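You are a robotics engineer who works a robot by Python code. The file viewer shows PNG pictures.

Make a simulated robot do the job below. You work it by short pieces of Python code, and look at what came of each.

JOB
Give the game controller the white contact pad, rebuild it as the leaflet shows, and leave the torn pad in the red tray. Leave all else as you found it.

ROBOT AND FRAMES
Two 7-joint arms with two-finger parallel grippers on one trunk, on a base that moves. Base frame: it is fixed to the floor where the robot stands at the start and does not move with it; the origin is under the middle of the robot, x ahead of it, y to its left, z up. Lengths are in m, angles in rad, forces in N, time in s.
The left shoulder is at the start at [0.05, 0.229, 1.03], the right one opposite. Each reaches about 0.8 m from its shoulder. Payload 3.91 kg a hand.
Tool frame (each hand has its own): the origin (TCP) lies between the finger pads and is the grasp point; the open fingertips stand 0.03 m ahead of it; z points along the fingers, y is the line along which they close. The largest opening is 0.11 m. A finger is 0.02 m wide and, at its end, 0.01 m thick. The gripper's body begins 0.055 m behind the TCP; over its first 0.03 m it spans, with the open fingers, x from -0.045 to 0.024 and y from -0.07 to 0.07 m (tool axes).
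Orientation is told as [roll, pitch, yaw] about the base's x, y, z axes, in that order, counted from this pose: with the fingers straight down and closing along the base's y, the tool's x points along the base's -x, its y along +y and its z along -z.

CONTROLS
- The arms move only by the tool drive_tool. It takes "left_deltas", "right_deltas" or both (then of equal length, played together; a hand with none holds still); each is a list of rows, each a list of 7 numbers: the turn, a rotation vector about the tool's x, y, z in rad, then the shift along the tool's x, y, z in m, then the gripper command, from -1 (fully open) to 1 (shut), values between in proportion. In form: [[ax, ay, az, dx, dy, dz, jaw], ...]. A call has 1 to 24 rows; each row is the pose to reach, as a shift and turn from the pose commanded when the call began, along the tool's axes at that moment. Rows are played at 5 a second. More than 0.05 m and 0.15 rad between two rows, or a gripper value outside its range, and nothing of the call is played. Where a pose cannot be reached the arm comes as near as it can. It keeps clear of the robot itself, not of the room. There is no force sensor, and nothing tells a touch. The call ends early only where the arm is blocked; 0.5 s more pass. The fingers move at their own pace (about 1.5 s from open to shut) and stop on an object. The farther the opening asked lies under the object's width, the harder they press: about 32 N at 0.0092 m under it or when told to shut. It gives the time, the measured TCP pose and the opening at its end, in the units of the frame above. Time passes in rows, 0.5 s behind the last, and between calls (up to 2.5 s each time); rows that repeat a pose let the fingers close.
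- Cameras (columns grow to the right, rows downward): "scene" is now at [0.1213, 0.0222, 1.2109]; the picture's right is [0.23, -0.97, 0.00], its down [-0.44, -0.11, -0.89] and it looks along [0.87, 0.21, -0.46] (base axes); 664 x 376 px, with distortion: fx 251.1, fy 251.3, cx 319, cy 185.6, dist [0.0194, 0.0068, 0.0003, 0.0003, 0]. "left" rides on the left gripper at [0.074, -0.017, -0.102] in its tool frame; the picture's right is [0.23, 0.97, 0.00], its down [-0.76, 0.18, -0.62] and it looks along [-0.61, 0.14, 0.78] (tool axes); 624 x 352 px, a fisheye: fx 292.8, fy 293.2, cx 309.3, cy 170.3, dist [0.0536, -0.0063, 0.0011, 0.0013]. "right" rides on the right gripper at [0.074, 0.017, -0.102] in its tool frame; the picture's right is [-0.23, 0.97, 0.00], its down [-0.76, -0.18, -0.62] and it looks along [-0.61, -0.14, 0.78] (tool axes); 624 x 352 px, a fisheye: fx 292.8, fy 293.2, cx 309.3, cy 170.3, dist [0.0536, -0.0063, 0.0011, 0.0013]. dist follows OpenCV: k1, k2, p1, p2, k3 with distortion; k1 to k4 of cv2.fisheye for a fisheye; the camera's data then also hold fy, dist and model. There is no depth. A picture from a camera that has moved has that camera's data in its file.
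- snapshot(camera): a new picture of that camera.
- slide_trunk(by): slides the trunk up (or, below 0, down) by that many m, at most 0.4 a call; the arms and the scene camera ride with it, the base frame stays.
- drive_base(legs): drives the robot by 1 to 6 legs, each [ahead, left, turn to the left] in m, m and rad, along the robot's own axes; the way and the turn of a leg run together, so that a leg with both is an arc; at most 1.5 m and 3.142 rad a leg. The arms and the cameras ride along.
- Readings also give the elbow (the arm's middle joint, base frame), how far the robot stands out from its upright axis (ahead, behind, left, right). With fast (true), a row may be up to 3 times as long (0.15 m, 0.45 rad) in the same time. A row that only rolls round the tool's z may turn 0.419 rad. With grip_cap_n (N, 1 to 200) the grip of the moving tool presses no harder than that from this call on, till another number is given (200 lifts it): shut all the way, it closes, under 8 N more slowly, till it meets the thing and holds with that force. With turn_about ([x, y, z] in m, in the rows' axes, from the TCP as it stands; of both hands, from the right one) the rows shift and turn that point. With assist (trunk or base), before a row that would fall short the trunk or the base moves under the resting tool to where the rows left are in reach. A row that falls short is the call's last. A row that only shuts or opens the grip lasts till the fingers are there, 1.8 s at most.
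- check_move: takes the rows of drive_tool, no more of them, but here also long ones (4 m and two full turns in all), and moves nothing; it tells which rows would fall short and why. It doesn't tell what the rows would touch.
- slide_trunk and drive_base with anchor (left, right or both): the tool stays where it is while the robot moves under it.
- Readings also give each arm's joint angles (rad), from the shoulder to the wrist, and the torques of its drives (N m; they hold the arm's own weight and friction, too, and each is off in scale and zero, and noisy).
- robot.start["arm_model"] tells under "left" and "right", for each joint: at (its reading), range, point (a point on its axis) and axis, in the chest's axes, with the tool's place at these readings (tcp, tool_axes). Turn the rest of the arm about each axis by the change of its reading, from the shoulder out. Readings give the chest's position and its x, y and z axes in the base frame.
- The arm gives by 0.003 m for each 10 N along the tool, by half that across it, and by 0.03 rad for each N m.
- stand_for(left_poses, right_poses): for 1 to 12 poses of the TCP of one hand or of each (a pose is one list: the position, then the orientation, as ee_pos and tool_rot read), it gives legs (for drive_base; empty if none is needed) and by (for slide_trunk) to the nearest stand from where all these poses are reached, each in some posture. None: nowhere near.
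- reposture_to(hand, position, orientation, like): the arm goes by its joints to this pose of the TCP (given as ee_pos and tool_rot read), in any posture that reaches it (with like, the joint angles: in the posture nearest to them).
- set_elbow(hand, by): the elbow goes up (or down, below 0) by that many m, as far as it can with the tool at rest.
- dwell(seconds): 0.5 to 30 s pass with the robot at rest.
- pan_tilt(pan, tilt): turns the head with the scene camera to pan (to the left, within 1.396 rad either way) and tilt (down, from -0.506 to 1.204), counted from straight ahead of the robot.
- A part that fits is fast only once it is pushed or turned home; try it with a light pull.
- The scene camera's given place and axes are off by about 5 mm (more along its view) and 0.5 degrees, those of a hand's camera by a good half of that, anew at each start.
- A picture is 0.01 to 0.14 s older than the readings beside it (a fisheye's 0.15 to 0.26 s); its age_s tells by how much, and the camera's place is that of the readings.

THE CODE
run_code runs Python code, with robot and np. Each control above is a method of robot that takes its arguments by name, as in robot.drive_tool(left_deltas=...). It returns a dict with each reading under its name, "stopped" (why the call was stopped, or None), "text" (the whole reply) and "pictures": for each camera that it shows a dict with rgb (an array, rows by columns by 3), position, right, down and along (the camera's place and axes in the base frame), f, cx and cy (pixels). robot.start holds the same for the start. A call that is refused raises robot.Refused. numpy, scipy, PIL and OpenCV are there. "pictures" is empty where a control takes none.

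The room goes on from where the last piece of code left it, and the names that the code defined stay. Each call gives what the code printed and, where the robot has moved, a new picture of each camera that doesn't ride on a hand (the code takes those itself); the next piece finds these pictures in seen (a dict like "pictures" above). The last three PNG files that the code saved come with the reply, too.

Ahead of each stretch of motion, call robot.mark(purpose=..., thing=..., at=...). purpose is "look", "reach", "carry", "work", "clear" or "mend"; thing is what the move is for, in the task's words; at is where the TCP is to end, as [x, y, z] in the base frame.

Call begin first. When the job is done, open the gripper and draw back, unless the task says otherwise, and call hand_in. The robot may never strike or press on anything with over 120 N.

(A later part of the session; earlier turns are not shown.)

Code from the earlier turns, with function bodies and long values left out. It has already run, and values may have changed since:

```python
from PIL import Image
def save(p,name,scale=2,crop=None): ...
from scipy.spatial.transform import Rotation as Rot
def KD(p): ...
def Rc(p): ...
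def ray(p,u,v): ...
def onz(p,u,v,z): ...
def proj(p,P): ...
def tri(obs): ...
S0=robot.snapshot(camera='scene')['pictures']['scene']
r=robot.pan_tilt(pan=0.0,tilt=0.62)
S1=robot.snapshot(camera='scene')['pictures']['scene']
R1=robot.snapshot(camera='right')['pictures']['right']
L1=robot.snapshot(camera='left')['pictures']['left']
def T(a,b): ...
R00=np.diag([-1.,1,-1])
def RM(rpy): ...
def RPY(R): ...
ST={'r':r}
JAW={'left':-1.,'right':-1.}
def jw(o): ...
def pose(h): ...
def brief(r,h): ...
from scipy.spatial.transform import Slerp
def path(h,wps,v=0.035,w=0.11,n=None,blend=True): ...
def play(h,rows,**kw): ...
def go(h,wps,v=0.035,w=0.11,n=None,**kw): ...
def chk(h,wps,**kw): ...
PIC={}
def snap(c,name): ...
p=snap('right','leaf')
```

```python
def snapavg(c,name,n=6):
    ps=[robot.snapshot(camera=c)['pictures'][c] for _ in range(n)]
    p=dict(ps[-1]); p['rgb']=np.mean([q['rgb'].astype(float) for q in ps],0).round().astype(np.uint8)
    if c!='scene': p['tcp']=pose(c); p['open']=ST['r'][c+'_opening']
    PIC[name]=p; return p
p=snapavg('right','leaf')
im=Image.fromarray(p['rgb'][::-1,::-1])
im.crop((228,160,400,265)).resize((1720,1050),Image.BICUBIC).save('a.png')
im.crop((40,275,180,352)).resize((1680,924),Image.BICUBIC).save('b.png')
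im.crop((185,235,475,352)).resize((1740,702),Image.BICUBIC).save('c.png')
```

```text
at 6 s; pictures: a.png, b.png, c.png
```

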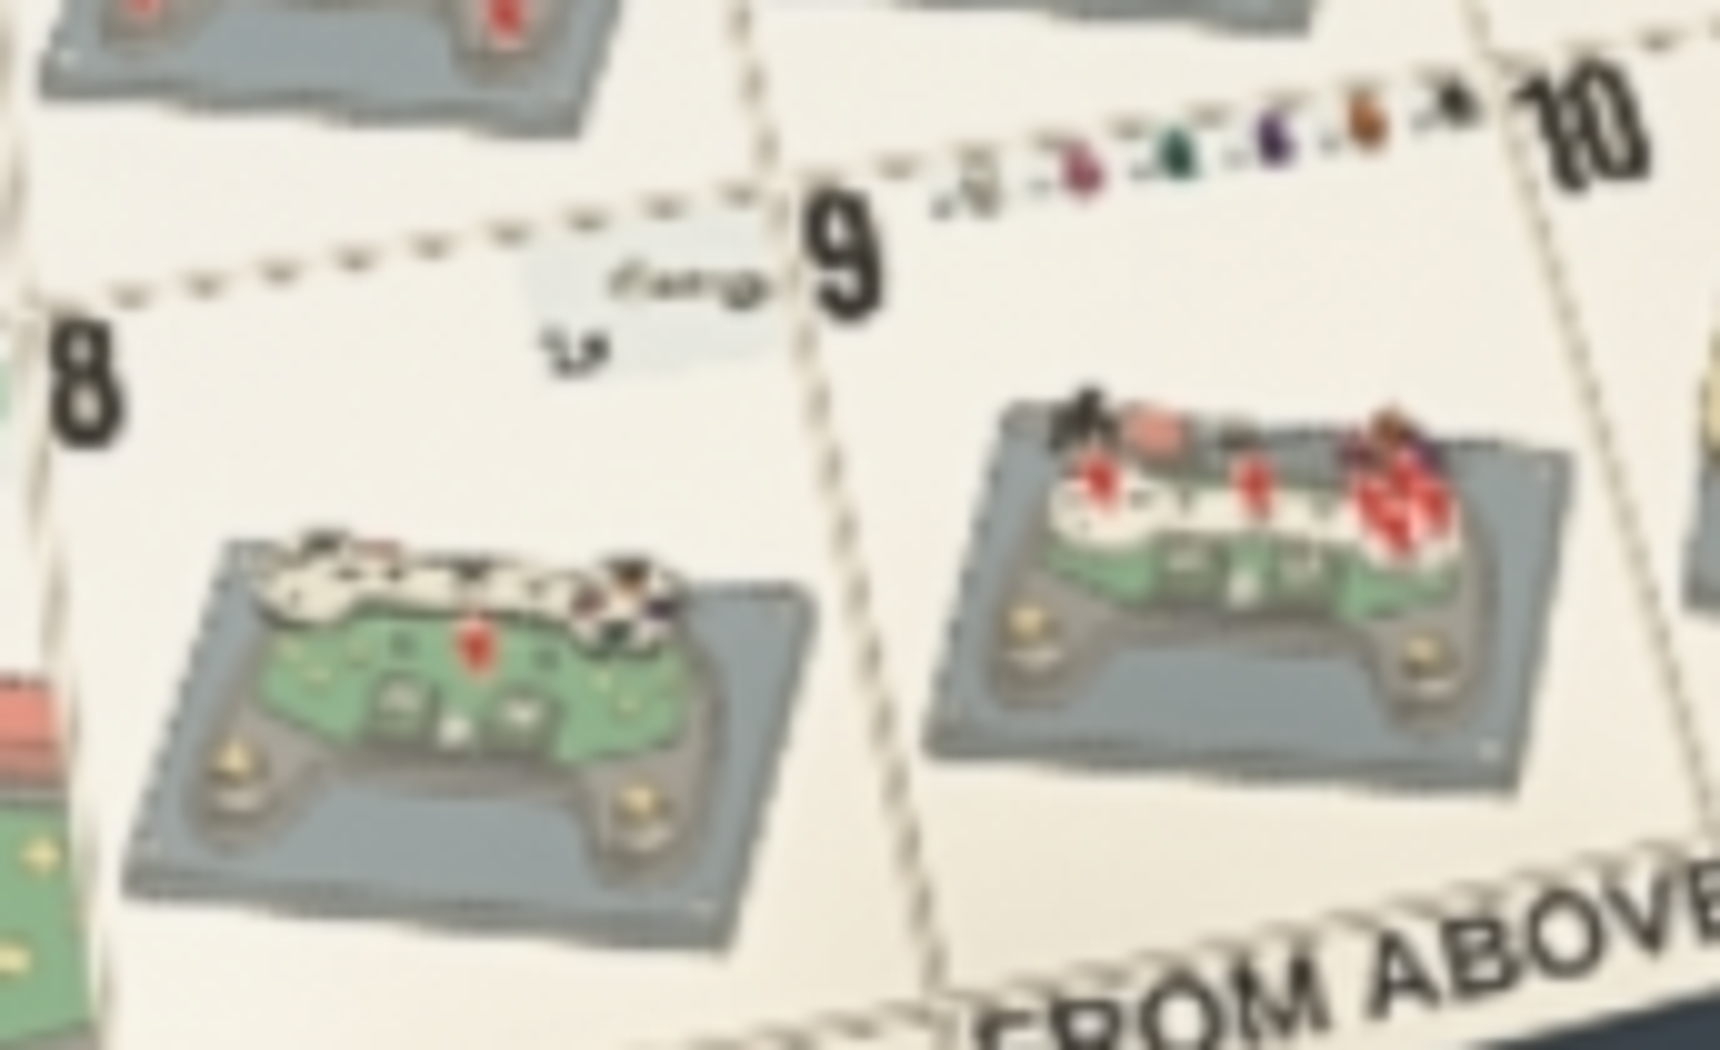

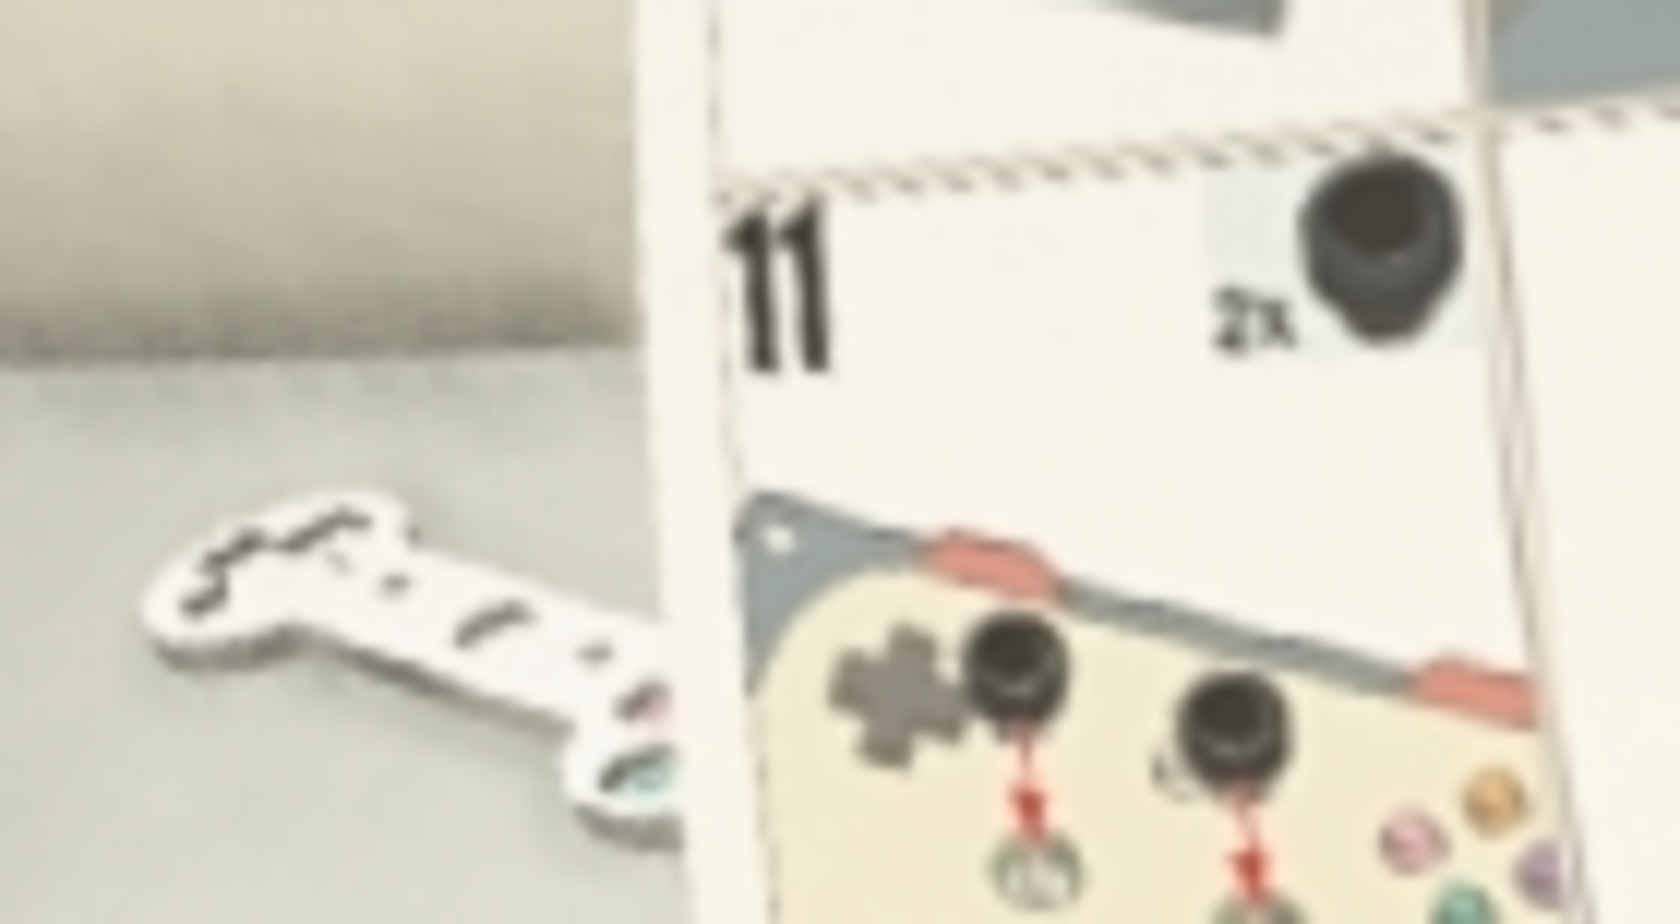

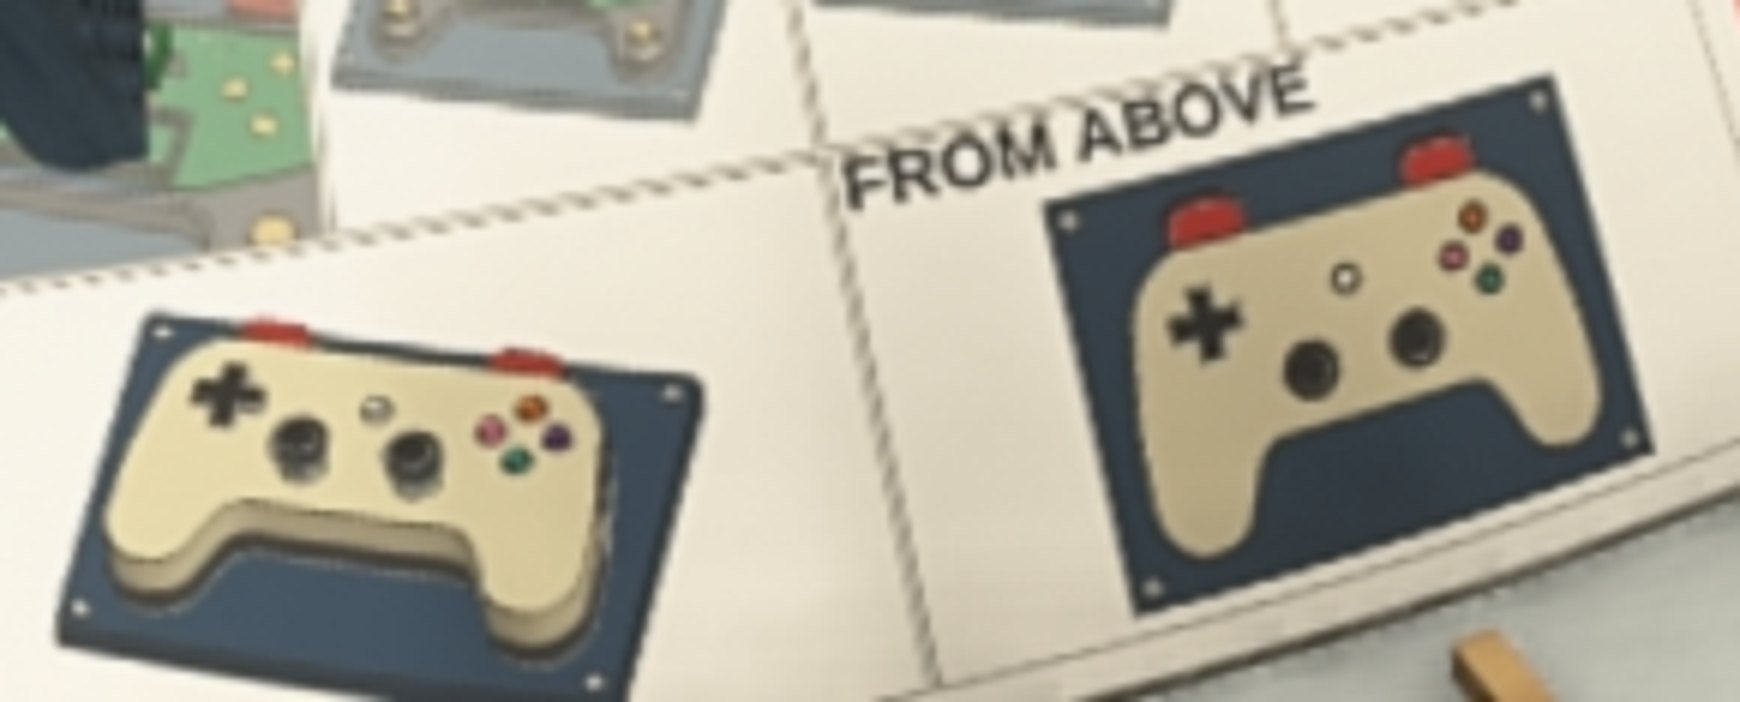

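```python
robot.mark(purpose='reach',thing='left stick cap',at=[0.896,-0.213,0.818])
go('right',[([0.885,-0.22,0.885],[0,0,-0.1],None)])
p=snapavg('right','c1'); save(p,'a.png',3)
```

```text
t 8.5 right [ 0.8882 -0.2181  0.884 ] [ 0.009 -0.003 -0.094] open 0.11 stop None
   q [1.478, 0.443, -1.312, 1.583, -1.656, 1.78, -1.801] tau [14.5, -0.99, 5.01, -1.63, 0.18, -0.02, -0.41] trunk 1.0315
at 8 s; pictures: scene, a.png
```

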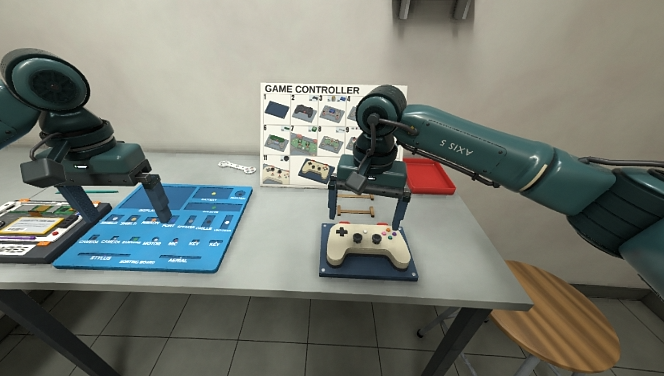

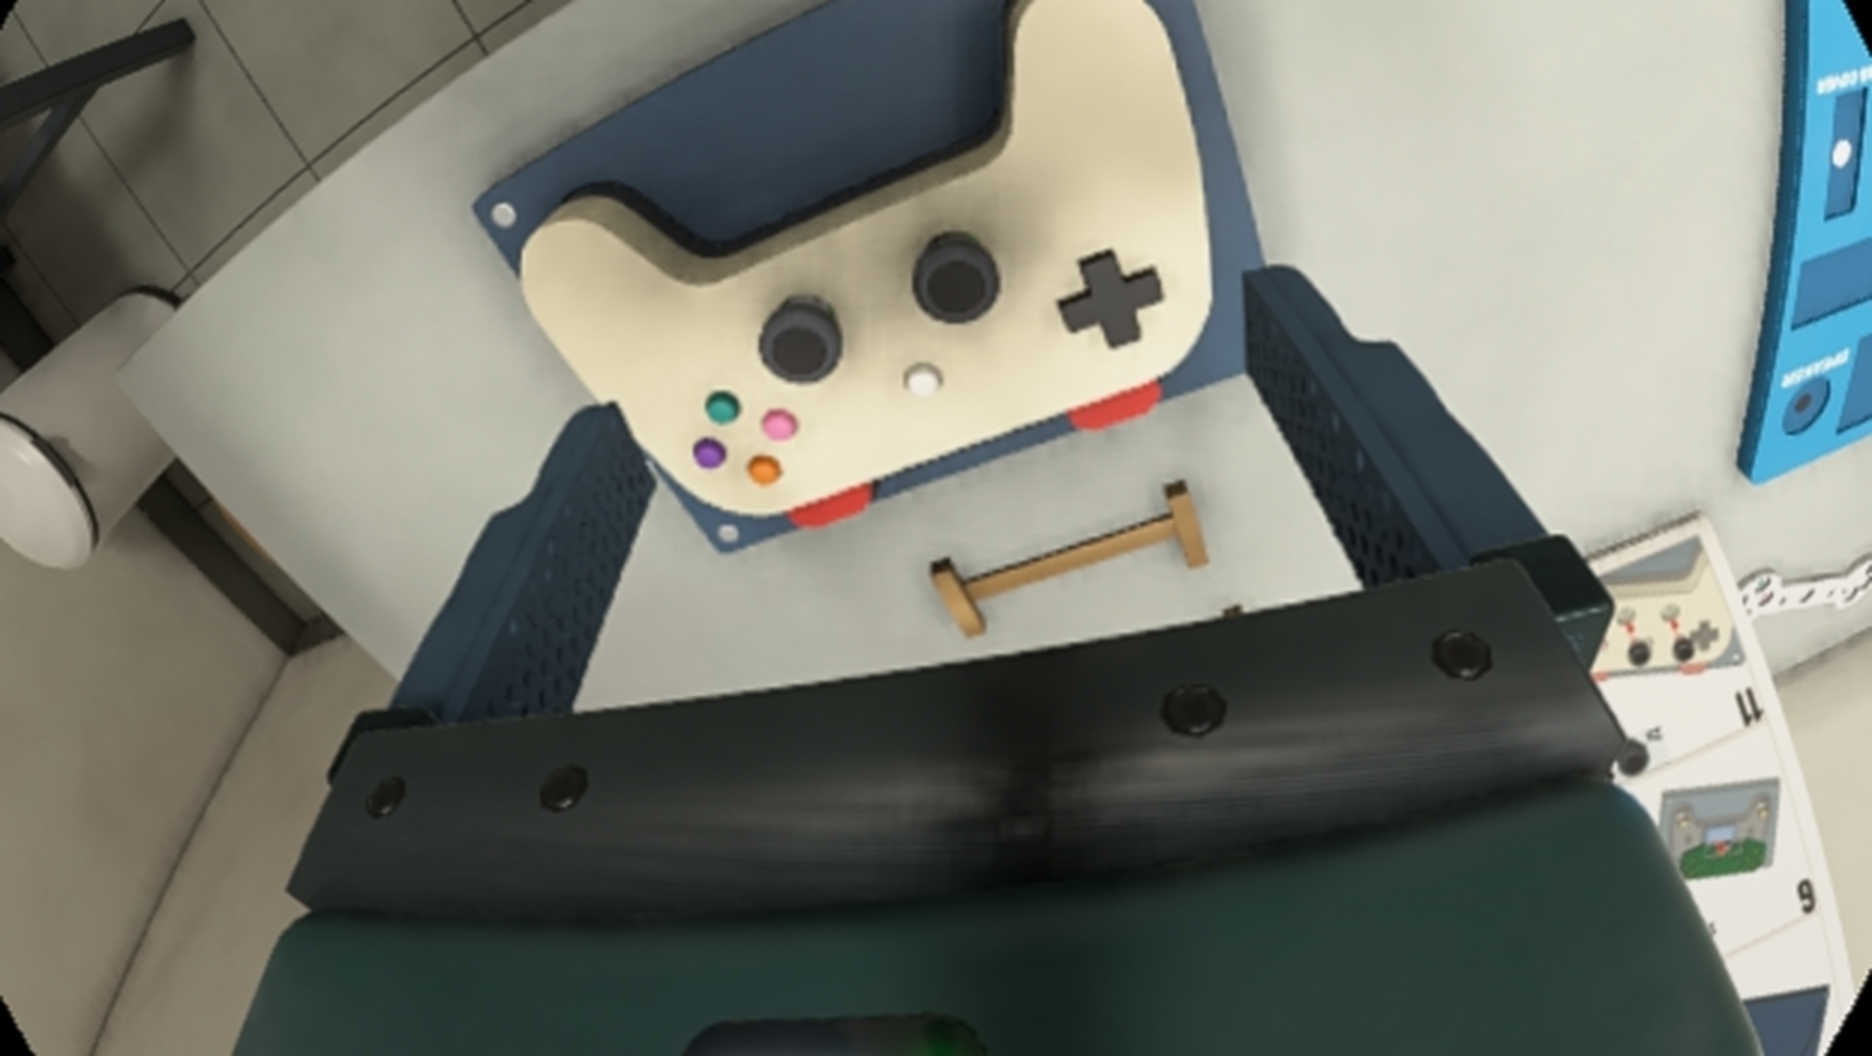

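```python
def H(p,R): M=np.eye(4); M[:3,:3]=R; M[:3,3]=p; return M
inv=np.linalg.inv
c=H(*R1['tcp'])
c=c@inv(H(*R1['tcp']))@H([1.04,-0.17,0.93],RM([0,-0.78,0.125]))
c=c@inv(H(*PIC['leaf']['tcp']))@H([0.885,-0.22,0.885],RM([0,0,-0.1]))
CMD={'right':c,'left':H(*L1['tcp'])}
print(c[:3,3],RPY(c[:3,:3]))
LOG=[]
def path(h,wps,v=0.035,w=0.11,n=None):
    p0,Ra=CMD[h][:3,3].copy(),CMD[h][:3,:3].copy(); P=[p0];Rs=[Ra];J=[JAW[h]];T=[0.]
    for wp in wps:
        p=np.array(wp[0],float); R=Rs[-1] if wp[1] is None else (RM(wp[1]) if np.ndim(wp[1])==1 else wp[1]); j=J[-1] if wp[2] is None else jw(wp[2])
        vv=wp[3] if len(wp)>3 else v
        dt=max(np.linalg.norm(p-P[-1])/vv,Rot.from_matrix(Rs[-1].T@R).magnitude()/w,0.3)
        P.append(p);Rs.append(R);J.append(j);T.append(T[-1]+dt)
    P=np.array(P);T=np.array(T); sl=Slerp(T,Rot.from_matrix(Rs))
    N=n or int(np.ceil(T[-1]+0.8))
    wts=np.ones(N)
    if N>2: wts[0]=0.6; wts[-1]=0.6
    ts=np.minimum(np.cumsum(wts)/wts.sum()*T[-1],T[-1])
    rows=[]
    for t in ts:
        p=np.array([np.interp(t,T,P[:,k]) for k in range(3)]); R=sl(t).as_matrix()
        rows.append([*Rot.from_matrix(Ra.T@R).as_rotvec(),*(Ra.T@(p-p0)),float(np.interp(t,T,J))])
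    return [[float(x) for x in row] for row in rows]
def play(h,rows,**kw):
    r=robot.drive_tool(**{h+'_deltas':rows},**kw); ST['r']=r; JAW[h]=rows[-1][6]
    CMD[h]=CMD[h]@H(rows[-1][3:6],Rot.from_rotvec(rows[-1][:3]).as_matrix())
    brief(r,h); p,R=pose(h)
    print('   err mm',np.round((p-CMD[h][:3,3])*1000,1),'rot',np.round(Rot.from_matrix(R@CMD[h][:3,:3].T).as_rotvec(),4))
    if r['stopped']: print(r['text'])
    LOG.append((h,CMD[h].copy(),r)); return r
def px(U,V,s=3,o=(0,0)): return ((U+.5)/s-.5+o[0],(V+.5)/s-.5+o[1])
def T2(a,b): return tri([(R1,*px(*a,2.5)),(PIC['c1'],*px(*b))])
for n,a,b in [('capL',(1016,51),(956,286)),('capR',(911,66),(800,347)),('home',(964,119),(923,383)),('screwR',(763,222),(728,533)),('or',(839,158),(764,471)),('dpad',(1087,98),(1111,301))]:
    X,e=T2(a,b); print(n,X.round(4),e)
chk('right',[([0.896,-0.213,0.86],[0,0,-1.5],0.04)])
```

```text
[ 0.88802102 -0.22025519  0.88358173] [ 0.00689538 -0.0045816  -0.09640661]
capL [ 0.895  -0.2141  0.805 ] [array([-0.1, -0.1]), array([0.1, 0.1])]
capR [ 0.8993 -0.2534  0.8026] [array([-0.4, -0.6]), array([0.6, 0.6])]
home [ 0.9237 -0.2311  0.7924] [array([-0.3, -0.5]), array([0.6, 0.5])]
screwR [ 0.9731 -0.3165  0.7632] [array([-0.5, -0.7]), array([0.7, 0.6])]
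or [ 0.9368 -0.2817  0.791 ] [array([-0.5, -0.8]), array([0.8, 0.8])]
dpad [ 0.9158 -0.1804  0.7932] [array([-0.4, -0.5]), array([0.7, 0.6])]
14 every row is in reach
at 8 s; pictures: scene
```

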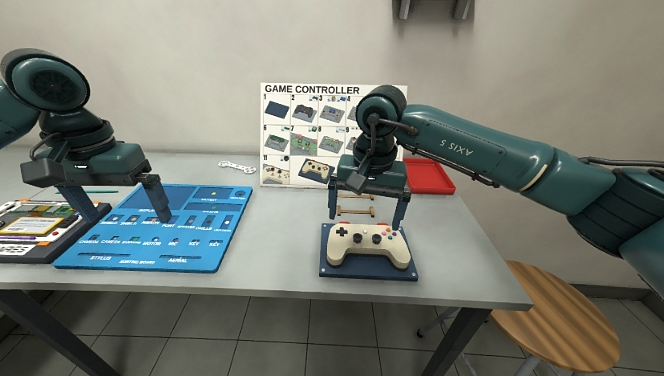

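```python
go('right',[([0.895,-0.214,0.862],[0,0,-1.5],0.04)])
p=snapavg('right','c2'); save(p,'a.png',3)
```

```text
t 11.6 right [ 0.8943 -0.2144  0.8612] [ 1.000e-03  1.000e-03 -1.498e+00] open 0.0398 stop None
   q [1.442, 0.419, -1.325, 1.541, -1.698, 1.759, -0.422] tau [16.14, -1.04, 5.41, -1.47, 0.12, 0.01, -0.32] trunk 1.0302
   err mm [-0.7 -0.4 -0.8] rot [ 0.0011 -0.0009  0.002 ]
at 12 s; pictures: scene, a.png
```

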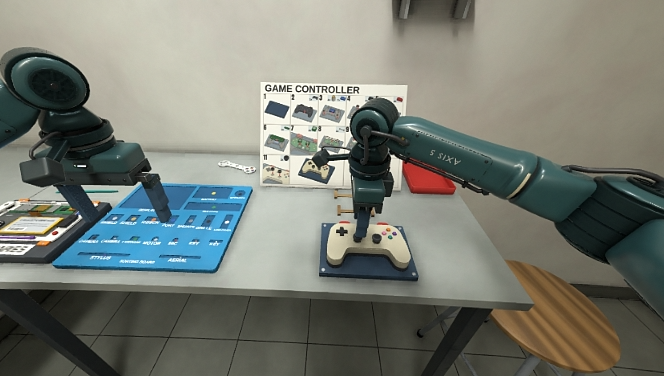

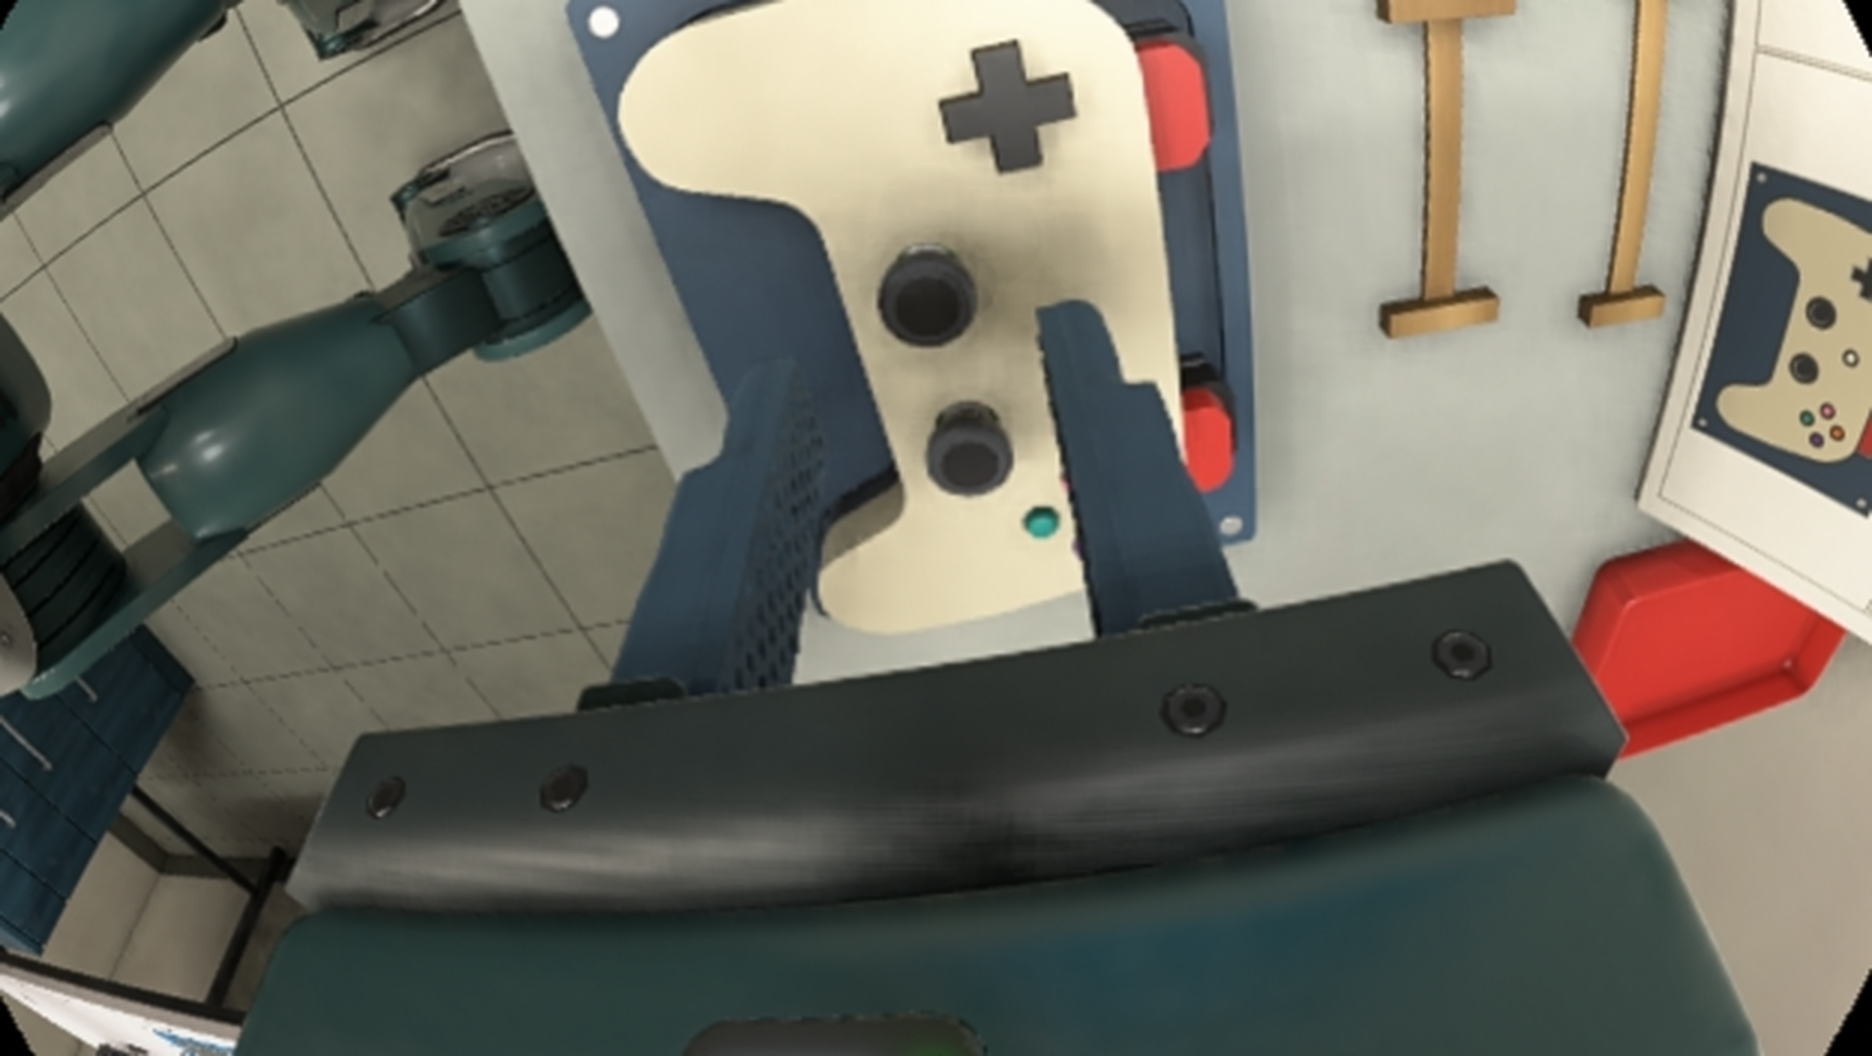

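```python
from PIL import ImageDraw
def zoom(p,box,s,name=None,pts=None,grid=10,gamma=1.0,lines=None):
    a=p['rgb'] if gamma==1 else (255*(p['rgb']/255.)**gamma).astype(np.uint8)
    im=Image.fromarray(a).crop(box); im=im.resize((im.width*s,im.height*s),Image.BICUBIC); d=ImageDraw.Draw(im)
    f=lambda u,v:((u-box[0]+.5)*s-.5,(v-box[1]+.5)*s-.5)
    if grid:
        for u in range(-(-box[0]//grid)*grid,box[2],grid):
            X=f(u,0)[0]; d.line([X,0,X,8],fill=(255,255,0)); d.text((X+2,8),str(u),fill=(255,0,255))
        for v in range(-(-box[1]//grid)*grid,box[3],grid):
            Y=f(0,v)[1]; d.line([0,Y,8,Y],fill=(255,255,0)); d.text((10,Y-5),str(v),fill=(255,0,255))
    if lines is not None:
        for ln in lines: d.line([f(*q) for q in ln],fill=(0,255,0),width=1)
    if pts is not None:
        for u,v in pts:
            X,Y=f(u,v); d.line([X-5,Y,X+5,Y],fill=(255,0,0)); d.line([X,Y-5,X,Y+5],fill=(255,0,0))
    if name: im.save(name)
    return im
zoom(PIC['c2'],(180,0,520,200),5,'a.png',gamma=0.7)
zoom(PIC['c1'],(150,20,450,220),6,'b.png',gamma=0.7)
zoom(PIC['R1'],(270,0,480,190),6,'c.png',gamma=0.7)
```

```text
at 12 s; pictures: a.png, b.png, c.png
```

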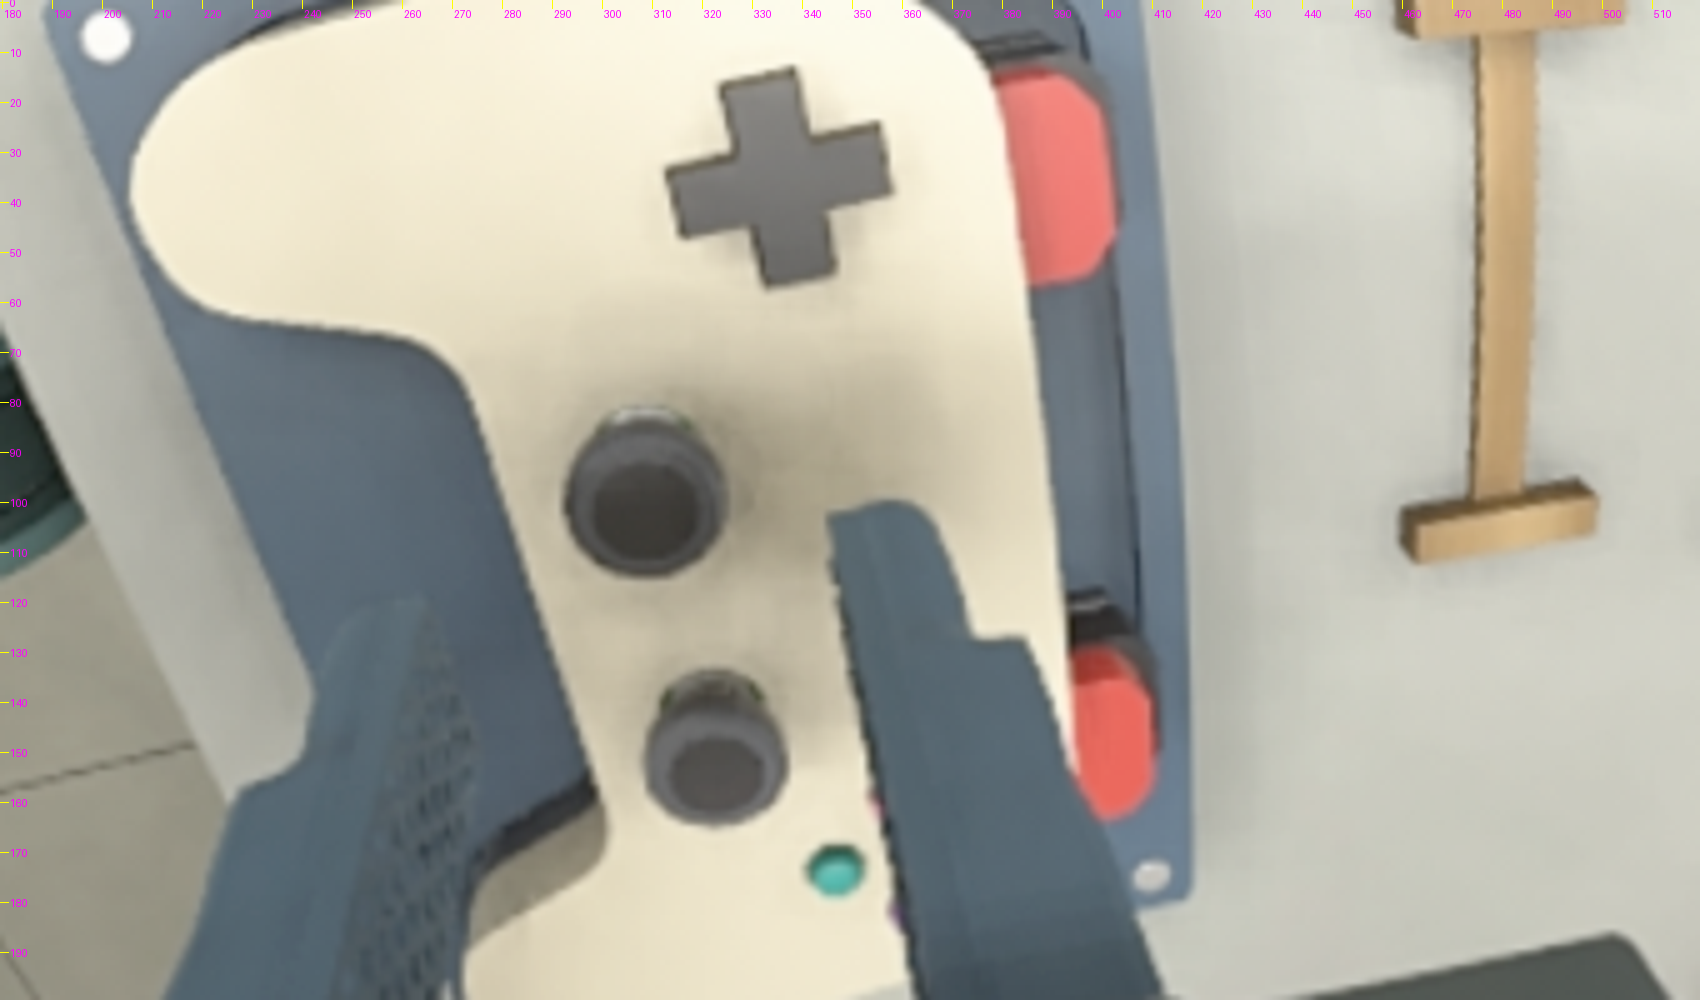

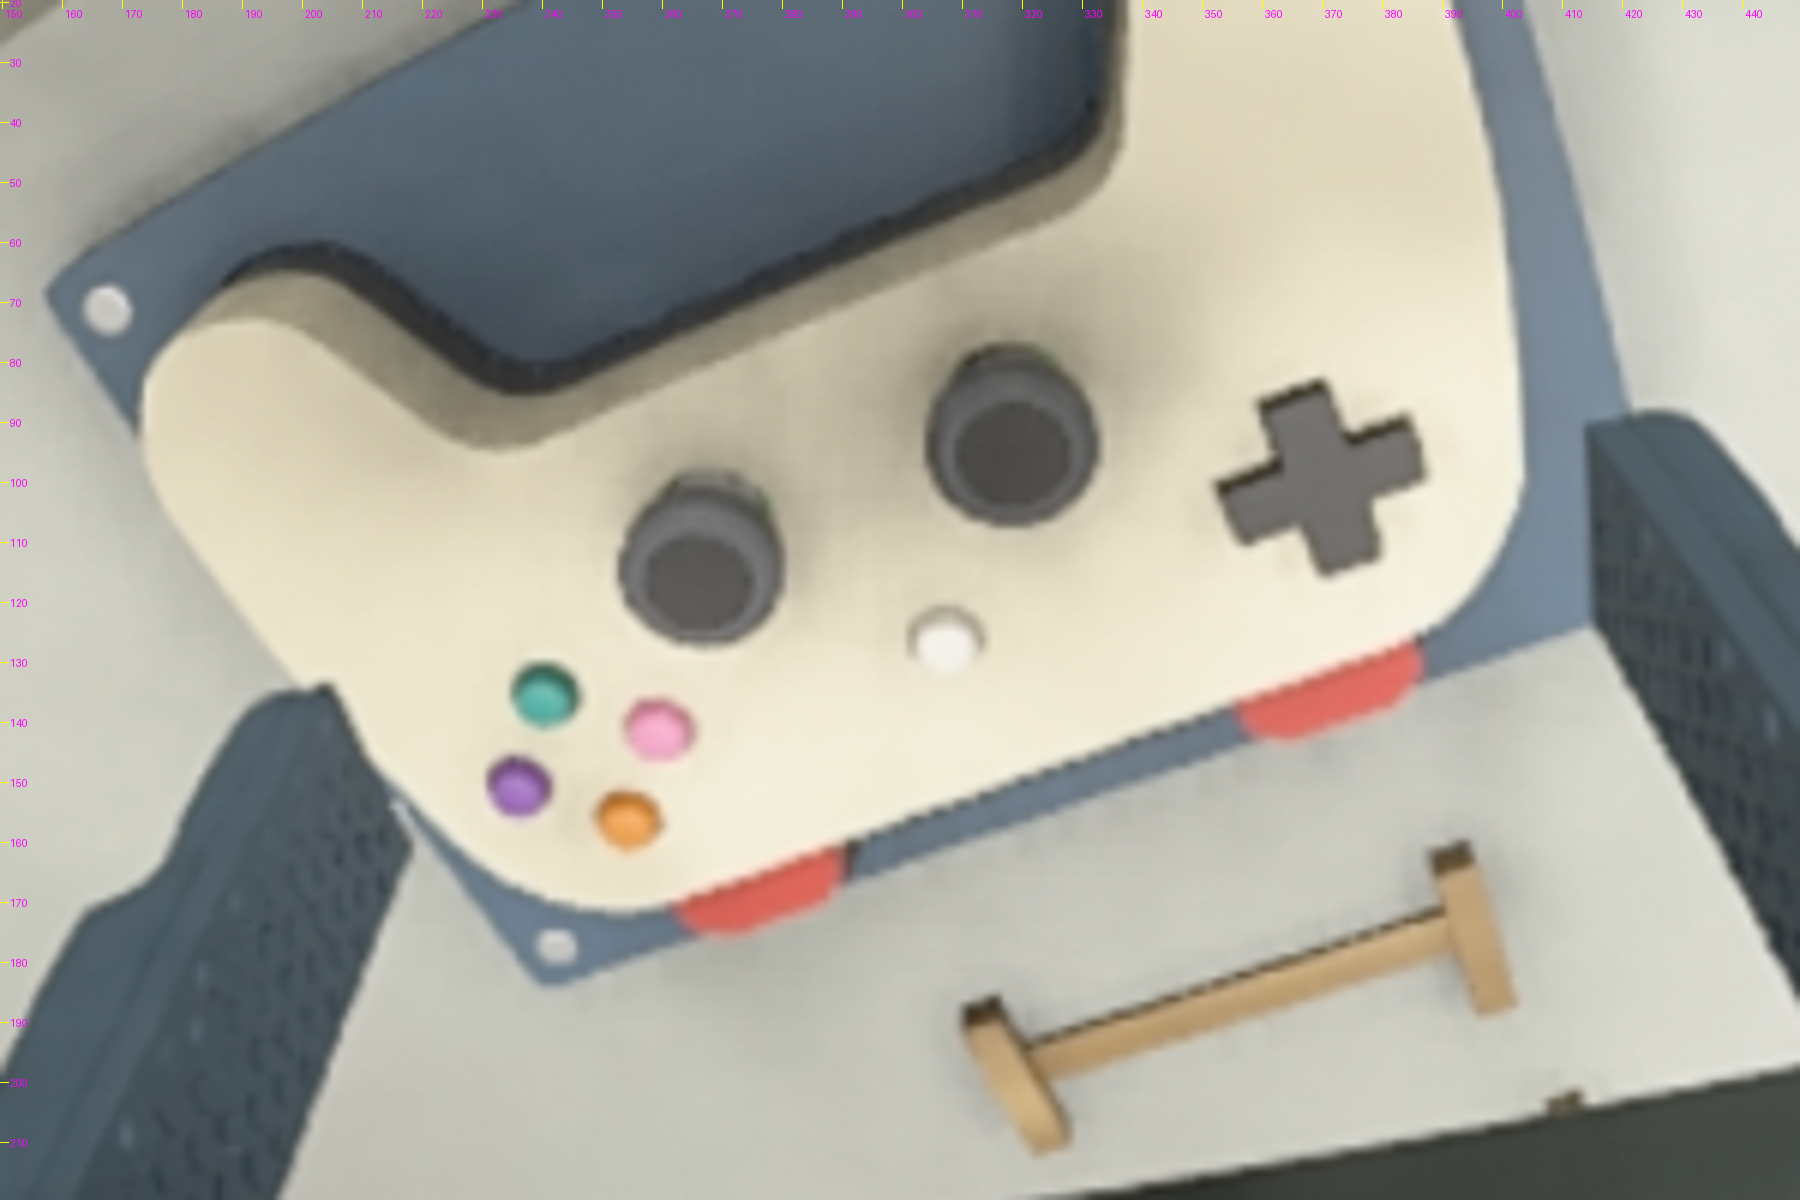

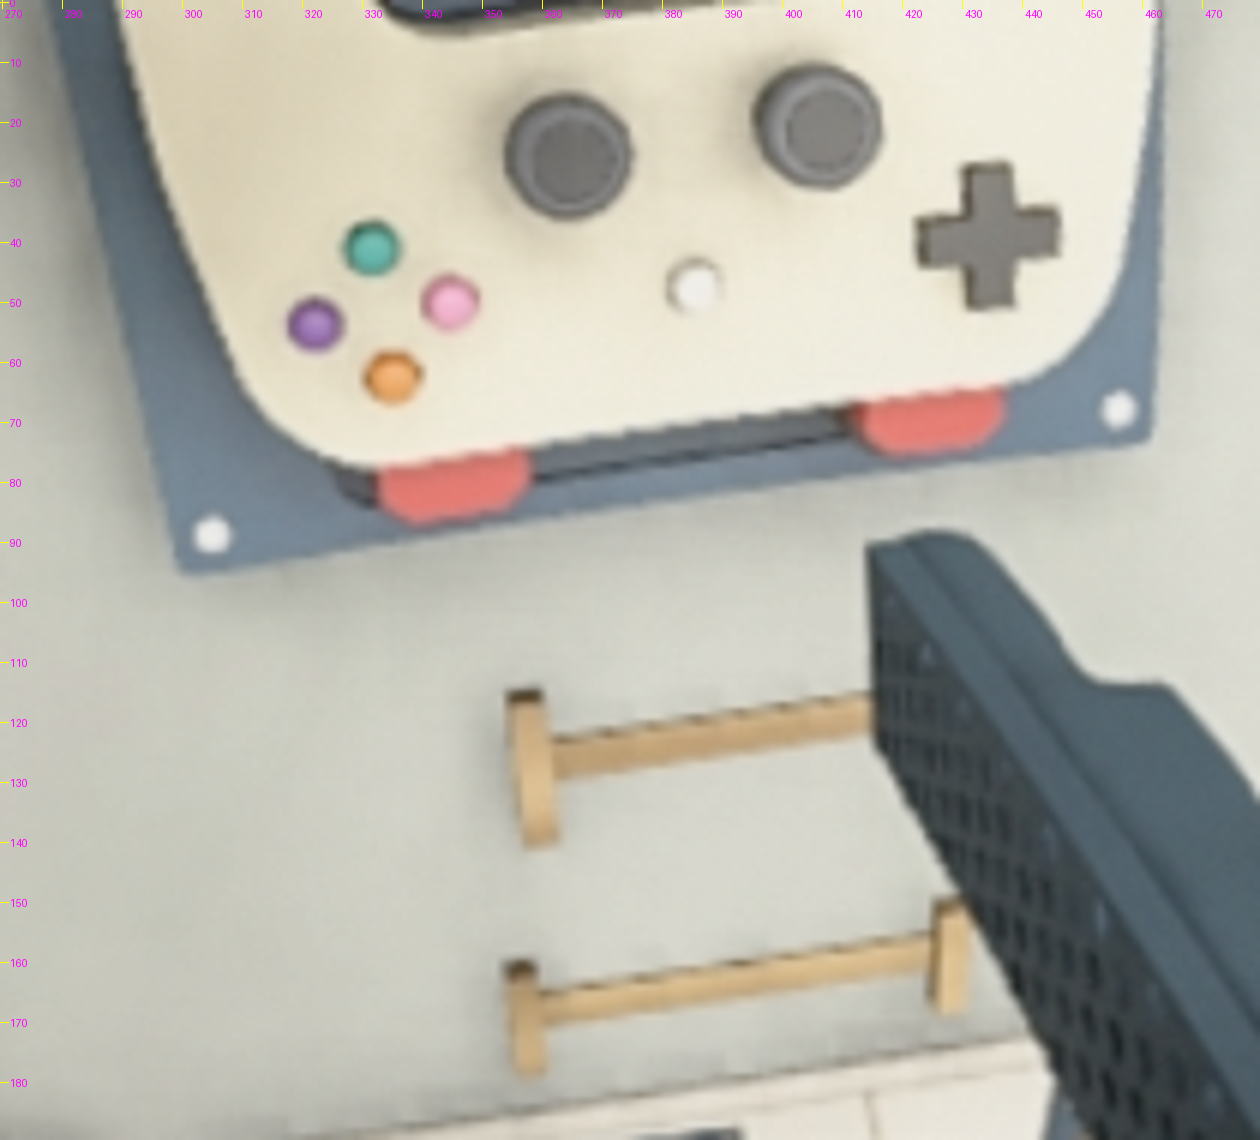

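```python
from scipy.optimize import least_squares
OBS=[]  # (pic, name, u, v, sigma)
def add(pic,s,o,d,sig=0.35,flip=False):
    for n,(U,V) in d.items():
        u,v=px(U,V,s,o)
        if flip: u,v=623-u,351-v
        OBS.append((pic,n,u,v,sig))
add('c2',5,(180,0),dict(capL=(646,510),capR=(716,773),teal=(836,877),dpad=(780,181),sFL=(106,38),sBR=(1151,876),r1R=(1505,525)))
add('c1',6,(150,20),dict(capL=(1011,452),capR=(697,582),teal=(545,700),purple=(518,792),pink=(658,735),orange=(628,825),home=(945,648),dpad=(1323,483),sFR=(107,311),sBR=(555,946),r1R=(1019,1086),r1L=(1476,941)))
add('R1',6,(270,0),dict(capL=(822,129),capR=(569,159),teal=(372,250),purple=(315,326),pink=(450,303),orange=(393,379),home=(697,288),dpad=(989,238),sBR=(212,535),sBL=(1118,410),r1R=(533,773),r2R=(526,1026),r2L=(950,963)))
add('S1',10,(305,180),dict(capL=(526,556),capR=(719,563),sBL=(197,451),sBR=(948,483),sFL=(182,893),sFR=(1089,937),dpad=(369,508),teal=(853,568),purple=(897,531),pink=(790,526),orange=(832,491),home=(603,508),r1R=(670,302),r1L=(342,292),r2R=(670,145),r2L=(307,135)),0.4)
add('c2',3,(0,0),dict(r2R=(1625,310),lBL=(1761,177),lBR=(1703,422),lTR=(1861,502)),0.6)
add('leaf',3,(0,0),dict(lBL=(1131,998),lBR=(1371,924),lTR=(1326,755)),0.6,True)
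add('R1',2.5,(0,0),dict(lBR=(833,498),lBL=(977,478)),0.7)
# finger corners: (cam, sx, sy, opening, u, v)
FING=[('right',1,1,0.11,*px(1585,424,6,(150,20))),('right',1,1,0.0398,*px(827,515,5,(180,0))),('right',1,-1,0.11,*px(330,683,6,(150,20))),('right',1,-1,0.0398,*px(422,597,5,(180,0))),('right',-1,1,0.11,*px(875,745,6,(270,0))),('right',-1,-1,0.11,*px(413,850,6,(150,20)))]
for k,p in PIC.items(): p['cam']='scene' if k[0]=='S' else ('left' if k[0]=='L' else 'right')
CAL={'right':np.zeros(6),'left':np.zeros(6),'scene':np.zeros(6)}; PCAL={}
def corr(p,c=None,e=None):
    c=CAL[p['cam']] if c is None else c
    R=Rc(p); q=dict(p); pos=np.array(p['position'])+R@c[:3]; R=R@Rot.from_rotvec(c[3:]).as_matrix()
    if e is not None:
        dR=Rot.from_rotvec(e[3:]).as_matrix(); o=p['tcp'][0] if 'tcp' in p else pos
        pos=o+dR@(pos-o)+e[:3]; R=dR@R
    q['position']=pos; q['right'],q['down'],q['along']=R.T; return q
def C(name): return corr(PIC[name],None,PCAL.get(name))
def toolcam(cam):
    ps=[p for p in PIC.values() if p['cam']==cam]
    pos=np.mean([p['tcp'][1].T@(p['position']-p['tcp'][0]) for p in ps],0); R=Rot.from_matrix([p['tcp'][1].T@Rc(p) for p in ps]).mean().as_matrix()
    q=dict(ps[0]); q['position']=pos; q['right'],q['down'],q['along']=R.T; return q
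for k,p in PIC.items():
    if p['cam']=='right': print(k,(p['tcp'][1].T@(p['position']-p['tcp'][0])).round(4),Rot.from_matrix(p['tcp'][1].T@Rc(p)).as_rotvec().round(4))
PT={}
def BA(verbose=True,show=None):
    names=sorted({o[1] for o in OBS if sum(q[1]==o[1] for q in OBS)>1}); pics=sorted({o[0] for o in OBS}); cams=['right','left','scene']
    TC={c:toolcam(c) for c in cams[:2]}
    X0=[PT[n] if n in PT else tri([(C(o[0]),o[2],o[3]) for o in OBS if o[1]==n])[0] for n in names]
    x0=np.concatenate([np.concatenate([CAL[c] for c in cams]),[0.01,0,0.03],np.zeros(6*len(pics)),np.ravel(X0)])
    by={k:[o for o in OBS if o[0]==k and o[1] in names] for k in pics}
    def f(x,det=False):
        cal={c:x[6*i:6*i+6] for i,c in enumerate(cams)}; fg=x[18:21]; E=x[21:21+6*len(pics)].reshape(-1,6); X=dict(zip(names,x[21+6*len(pics):].reshape(-1,3)))
        res=[cal['right']/np.r_[[.003]*3,[.005]*3],cal['left']/np.r_[[.003]*3,[.005]*3],cal['scene']/np.r_[[.005]*3,[.009]*3],(fg-[.01,0,.03])/[.0015,.0007,.001],(E/np.r_[[.0003]*3,[.001]*3]).ravel()]
        for i,k in enumerate(pics):
            if not by[k]: continue
            q=corr(PIC[k],cal[PIC[k]['cam']],E[i]); d=proj(q,[X[o[1]] for o in by[k]])-np.array([o[2:4] for o in by[k]])
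            res.append((d/np.array([o[4] for o in by[k]])[:,None]).ravel())
            if det:
                for o,dd in zip(by[k],d):
                    if np.abs(dd).max()>2*o[4]: print('  big',k,o[1],dd.round(1))
        for c,sx,sy,op,u,v in FING:
            d=proj(corr(TC[c],cal[c]),[sx*fg[0],sy*(op/2+fg[1]),fg[2]])[0]-[u,v]; res.append(d/0.7)
            if det and np.abs(d).max()>1: print('  fing',c,sx,sy,op,d.round(1))
        return np.concatenate(res)
    s=least_squares(f,x0,x_scale=0.001,loss='soft_l1',f_scale=2.0); x=s.x; sd=np.sqrt(np.diag(np.linalg.inv(s.jac.T@s.jac)))
    for i,c in enumerate(cams): CAL[c]=x[6*i:6*i+6]
    for i,k in enumerate(pics): PCAL[k]=x[21+6*i:27+6*i]
    o=21+6*len(pics)
    for i,n in enumerate(names): PT[n]=x[o+3*i:o+3*i+3]
    global FG; FG=x[18:21]
    if verbose:
        f(x,True); print('cost',s.cost,'n',len(s.fun)-len(x),'fing',FG.round(4))
        for i,c in enumerate(cams): print(c,(CAL[c]*1000).round(1),(sd[6*i:6*i+6]*1000).round(1))
        for i,n in enumerate(names):
            if show is None or n in show: print(n,PT[n].round(4),(sd[o+3*i:o+3*i+3]*1000).round(1))
BA()
```

```text
R1 [ 0.0735  0.0183 -0.1022] [-0.4789 -0.6019  1.7229]
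leaf [ 0.0736  0.0173 -0.1013] [-0.4827 -0.6028  1.7233]
c1 [ 0.0734  0.0163 -0.1016] [-0.4785 -0.6034  1.7233]
c2 [ 0.073   0.0184 -0.1022] [-0.4796 -0.6028  1.7224]
cost 16.941758932012046 n 69 fing [0.0098 0.0011 0.0287]
right [ 0.3 -0.1 -2.6 -0.9 -3.2 -1.1] [0.5 0.7 0.7 2.6 2.9 1.5]
left [ 0.  0. -0. -0.  0. -0.] [3. 3. 3. 5. 5. 5.]
scene [ 0.3 -2.   2.7 -3.4  2.1 -8.8] [2.6 2.8 2.7 4.6 4.2 4.9]
capL [ 0.8951 -0.2138  0.8039] [0.3 0.4 1.2]
capR [ 0.8985 -0.2538  0.8042] [0.3 0.4 1.1]
dpad [ 0.9164 -0.1796  0.7909] [0.4 0.4 1.3]
home [ 0.9233 -0.2313  0.7928] [0.6 0.4 1.5]
lBL [ 1.1395 -0.2096  0.7681] [2.3 0.8 2.2]
lBR [ 1.145  -0.2956  0.7694] [2.  1.3 2. ]
lTR [ 1.1791 -0.2953  0.8197] [11.6  6.2  5.9]
orange [ 0.9363 -0.2825  0.7915] [0.6 0.5 1.4]
pink [ 0.9239 -0.2722  0.7917] [0.5 0.5 1.4]
purple [ 0.926  -0.2948  0.7916] [0.5 0.6 1.4]
r1L [ 1.0267 -0.1686  0.7586] [6.9 1.  7.3]
r1R [ 1.0377 -0.2558  0.7551] [0.8 0.6 1.6]
r2L [ 1.0982 -0.1539  0.7553] [2.7 1.4 3.3]
r2R [ 1.1056 -0.2579  0.7568] [1.4 0.8 1.9]
sBL [ 0.9579 -0.1374  0.7631] [1.  1.1 2.4]
sBR [ 0.9731 -0.3178  0.7631] [0.5 0.7 1.4]
sFL [ 0.832  -0.1486  0.7636] [0.6 0.5 1.7]
sFR [ 0.8474 -0.3291  0.7632] [0.7 1.1 2. ]
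teal [ 0.9136 -0.2844  0.792 ] [0.4 0.5 1.2]
at 12 s; pictures: none, as the robot has not moved
```

```python
rr=robot.snapshot(camera='left'); print(rr.keys()); q=rr['pictures']['left']
print(q['position'],L1['position'],q['along'],L1['along'])
print(L1['tcp'][0],ST['r']['left_ee_pos'],ST['r']['robot x, y, heading'],ST['r']['chest position'])
q=robot.snapshot(camera='scene')['pictures']['scene']; print(q['position'],S1['position'],q['along'],S1['along'])
q=robot.snapshot(camera='right')['pictures']['right']; print(q['position'],PIC['c2']['position'])
print(ST['r']['text'])
for k in PCAL: print(k,(PCAL[k]*1000).round(2))
d=PT['sBL']-PT['sBR']+PT['sFL']-PT['sFR']; print(np.arctan2(-d[0],d[1])); d=PT['sBL']-PT['sFL']+PT['sBR']-PT['sFR']; print(np.arctan2(d[1],d[0]))
```

```text
dict_keys(['stopped', 'text', 'taken', 'pictures'])
[0.7206 0.1516 1.029 ] [0.7206 0.1517 1.029 ] [ 0.5832  0.2168 -0.7829] [ 0.5831  0.2169 -0.7829]
[0.7911 0.1784 0.9263] [0.7911, 0.1783, 0.9264] [0.3917, -0.1925, 0.125] [0.3959, -0.1931, 1.0302]
[ 0.5146 -0.1783  1.198 ] [ 0.5146 -0.1783  1.1973] [ 0.8075  0.1022 -0.5809] [ 0.8075  0.1022 -0.5809]
[ 0.9072 -0.1404  0.9635] [ 0.9072 -0.1404  0.9635]
time: 11.6
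left_ee_pos: [0.7911, 0.1783, 0.9264]
left_tool_rot: [0.001, 0.001, 0.126]
left_opening: 0.11
left_joint angles: [1.271, 1.018, -0.897, 1.808, 1.508, -2.009, 0.724]
left_joint torques: [10.6, 1.81, 6.69, 1.51, 0.07, 0.05, 0.08]
left_elbow: [0.5535, 0.3173, 0.9917]
right_ee_pos: [0.8943, -0.2144, 0.8612]
right_tool_rot: [0.001, 0.001, -1.498]
right_opening: 0.0398
right_joint angles: [1.442, 0.419, -1.325, 1.541, -1.698, 1.759, -0.422]
right_joint torques: [16.14, -1.04, 5.41, -1.47, 0.12, 0.01, -0.32]
right_elbow: [0.7755, -0.4836, 0.9996]
right joints allow a turn about the tool's z of: [3.491, -2.443]
trunk travel left (down, up): [-0.25, 0.253]
robot x, y, heading: [0.3917, -0.1925, 0.125]
stands out: [0.549, 0.295, 0.557, 0.404]
chest position: [0.3959, -0.1931, 1.0302]
chest axes: [[0.992, 0.1261, 0.0], [-0.1261, 0.992, 0.0], [0.0, 0.0, 1.0]]
head pan, tilt: [0.0, 0.62]
R1 [-0.04 -0.46 -0.12 -0.89  0.27 -0.32]
S1 [ 0.01  0.    0.   -0.1   0.03  0.04]
c1 [ 0.34  0.54  0.27  0.25 -0.97  0.34]
c2 [-0.17 -0.08  0.06  0.08 -0.19 -0.  ]
leaf [-0.1   0.04 -0.2   0.24  0.43 -0.  ]
0.08460348146960582
0.0885435692641528
at 12 s; pictures: none, as the robot has not moved
```

```python
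YC=0.0865; YG=YC-np.pi/2; G=[0,0,YG]
def grip(h,o,n=1,**kw): return play(h,[[0,0,0,0,0,0,jw(o)]]*n,**kw)
capL=np.array([0.8951,-0.2138]); capR=np.array([0.8985,-0.2538])
go('right',[([*capL,0.8245],G,0.032)],v=0.015)
p=snapavg('right','c3')
grip('right',0.0,grip_cap_n=25)
p=snapavg('right','c4')
a=zoom(PIC['c3'],(230,40,400,200),5,gamma=0.7); b=zoom(p,(230,40,400,200),5,gamma=0.7)
def cat(ims,name):
    W=sum(i.width for i in ims); o=Image.new('RGB',(W,max(i.height for i in ims))); x=0
    for i in ims: o.paste(i,(x,0)); x+=i.width
    o.save(name)
cat([a,b],'a.png')
s=snapavg('scene','S2'); zoom(s,(320,190,420,270),12,'b.png',gamma=0.7)
```

```text
t 13.2 right [ 0.8942 -0.2146  0.8249] [ 0.    -0.003 -1.484] open 0.0324 stop None
   q [1.384, 0.421, -1.361, 1.543, -1.747, 1.698, -0.438] tau [15.26, -0.81, 4.59, -0.52, 0.06, -0.07, -0.4] trunk 1.0302
   err mm [-0.9 -0.8  0.4] rot [-0.003  -0.0003  0.0003]
t 14.2 right [ 0.8942 -0.2146  0.825 ] [ 0.    -0.003 -1.484] open 0.0186 stop None
   q [1.384, 0.421, -1.361, 1.543, -1.747, 1.698, -0.438] tau [15.79, -0.83, 4.84, -0.66, 0.09, -0.14, -0.33] trunk 1.0302
   err mm [-0.9 -0.8  0.5] rot [-0.003  -0.0003  0.0003]
at 14 s; pictures: scene, a.png, b.png
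```

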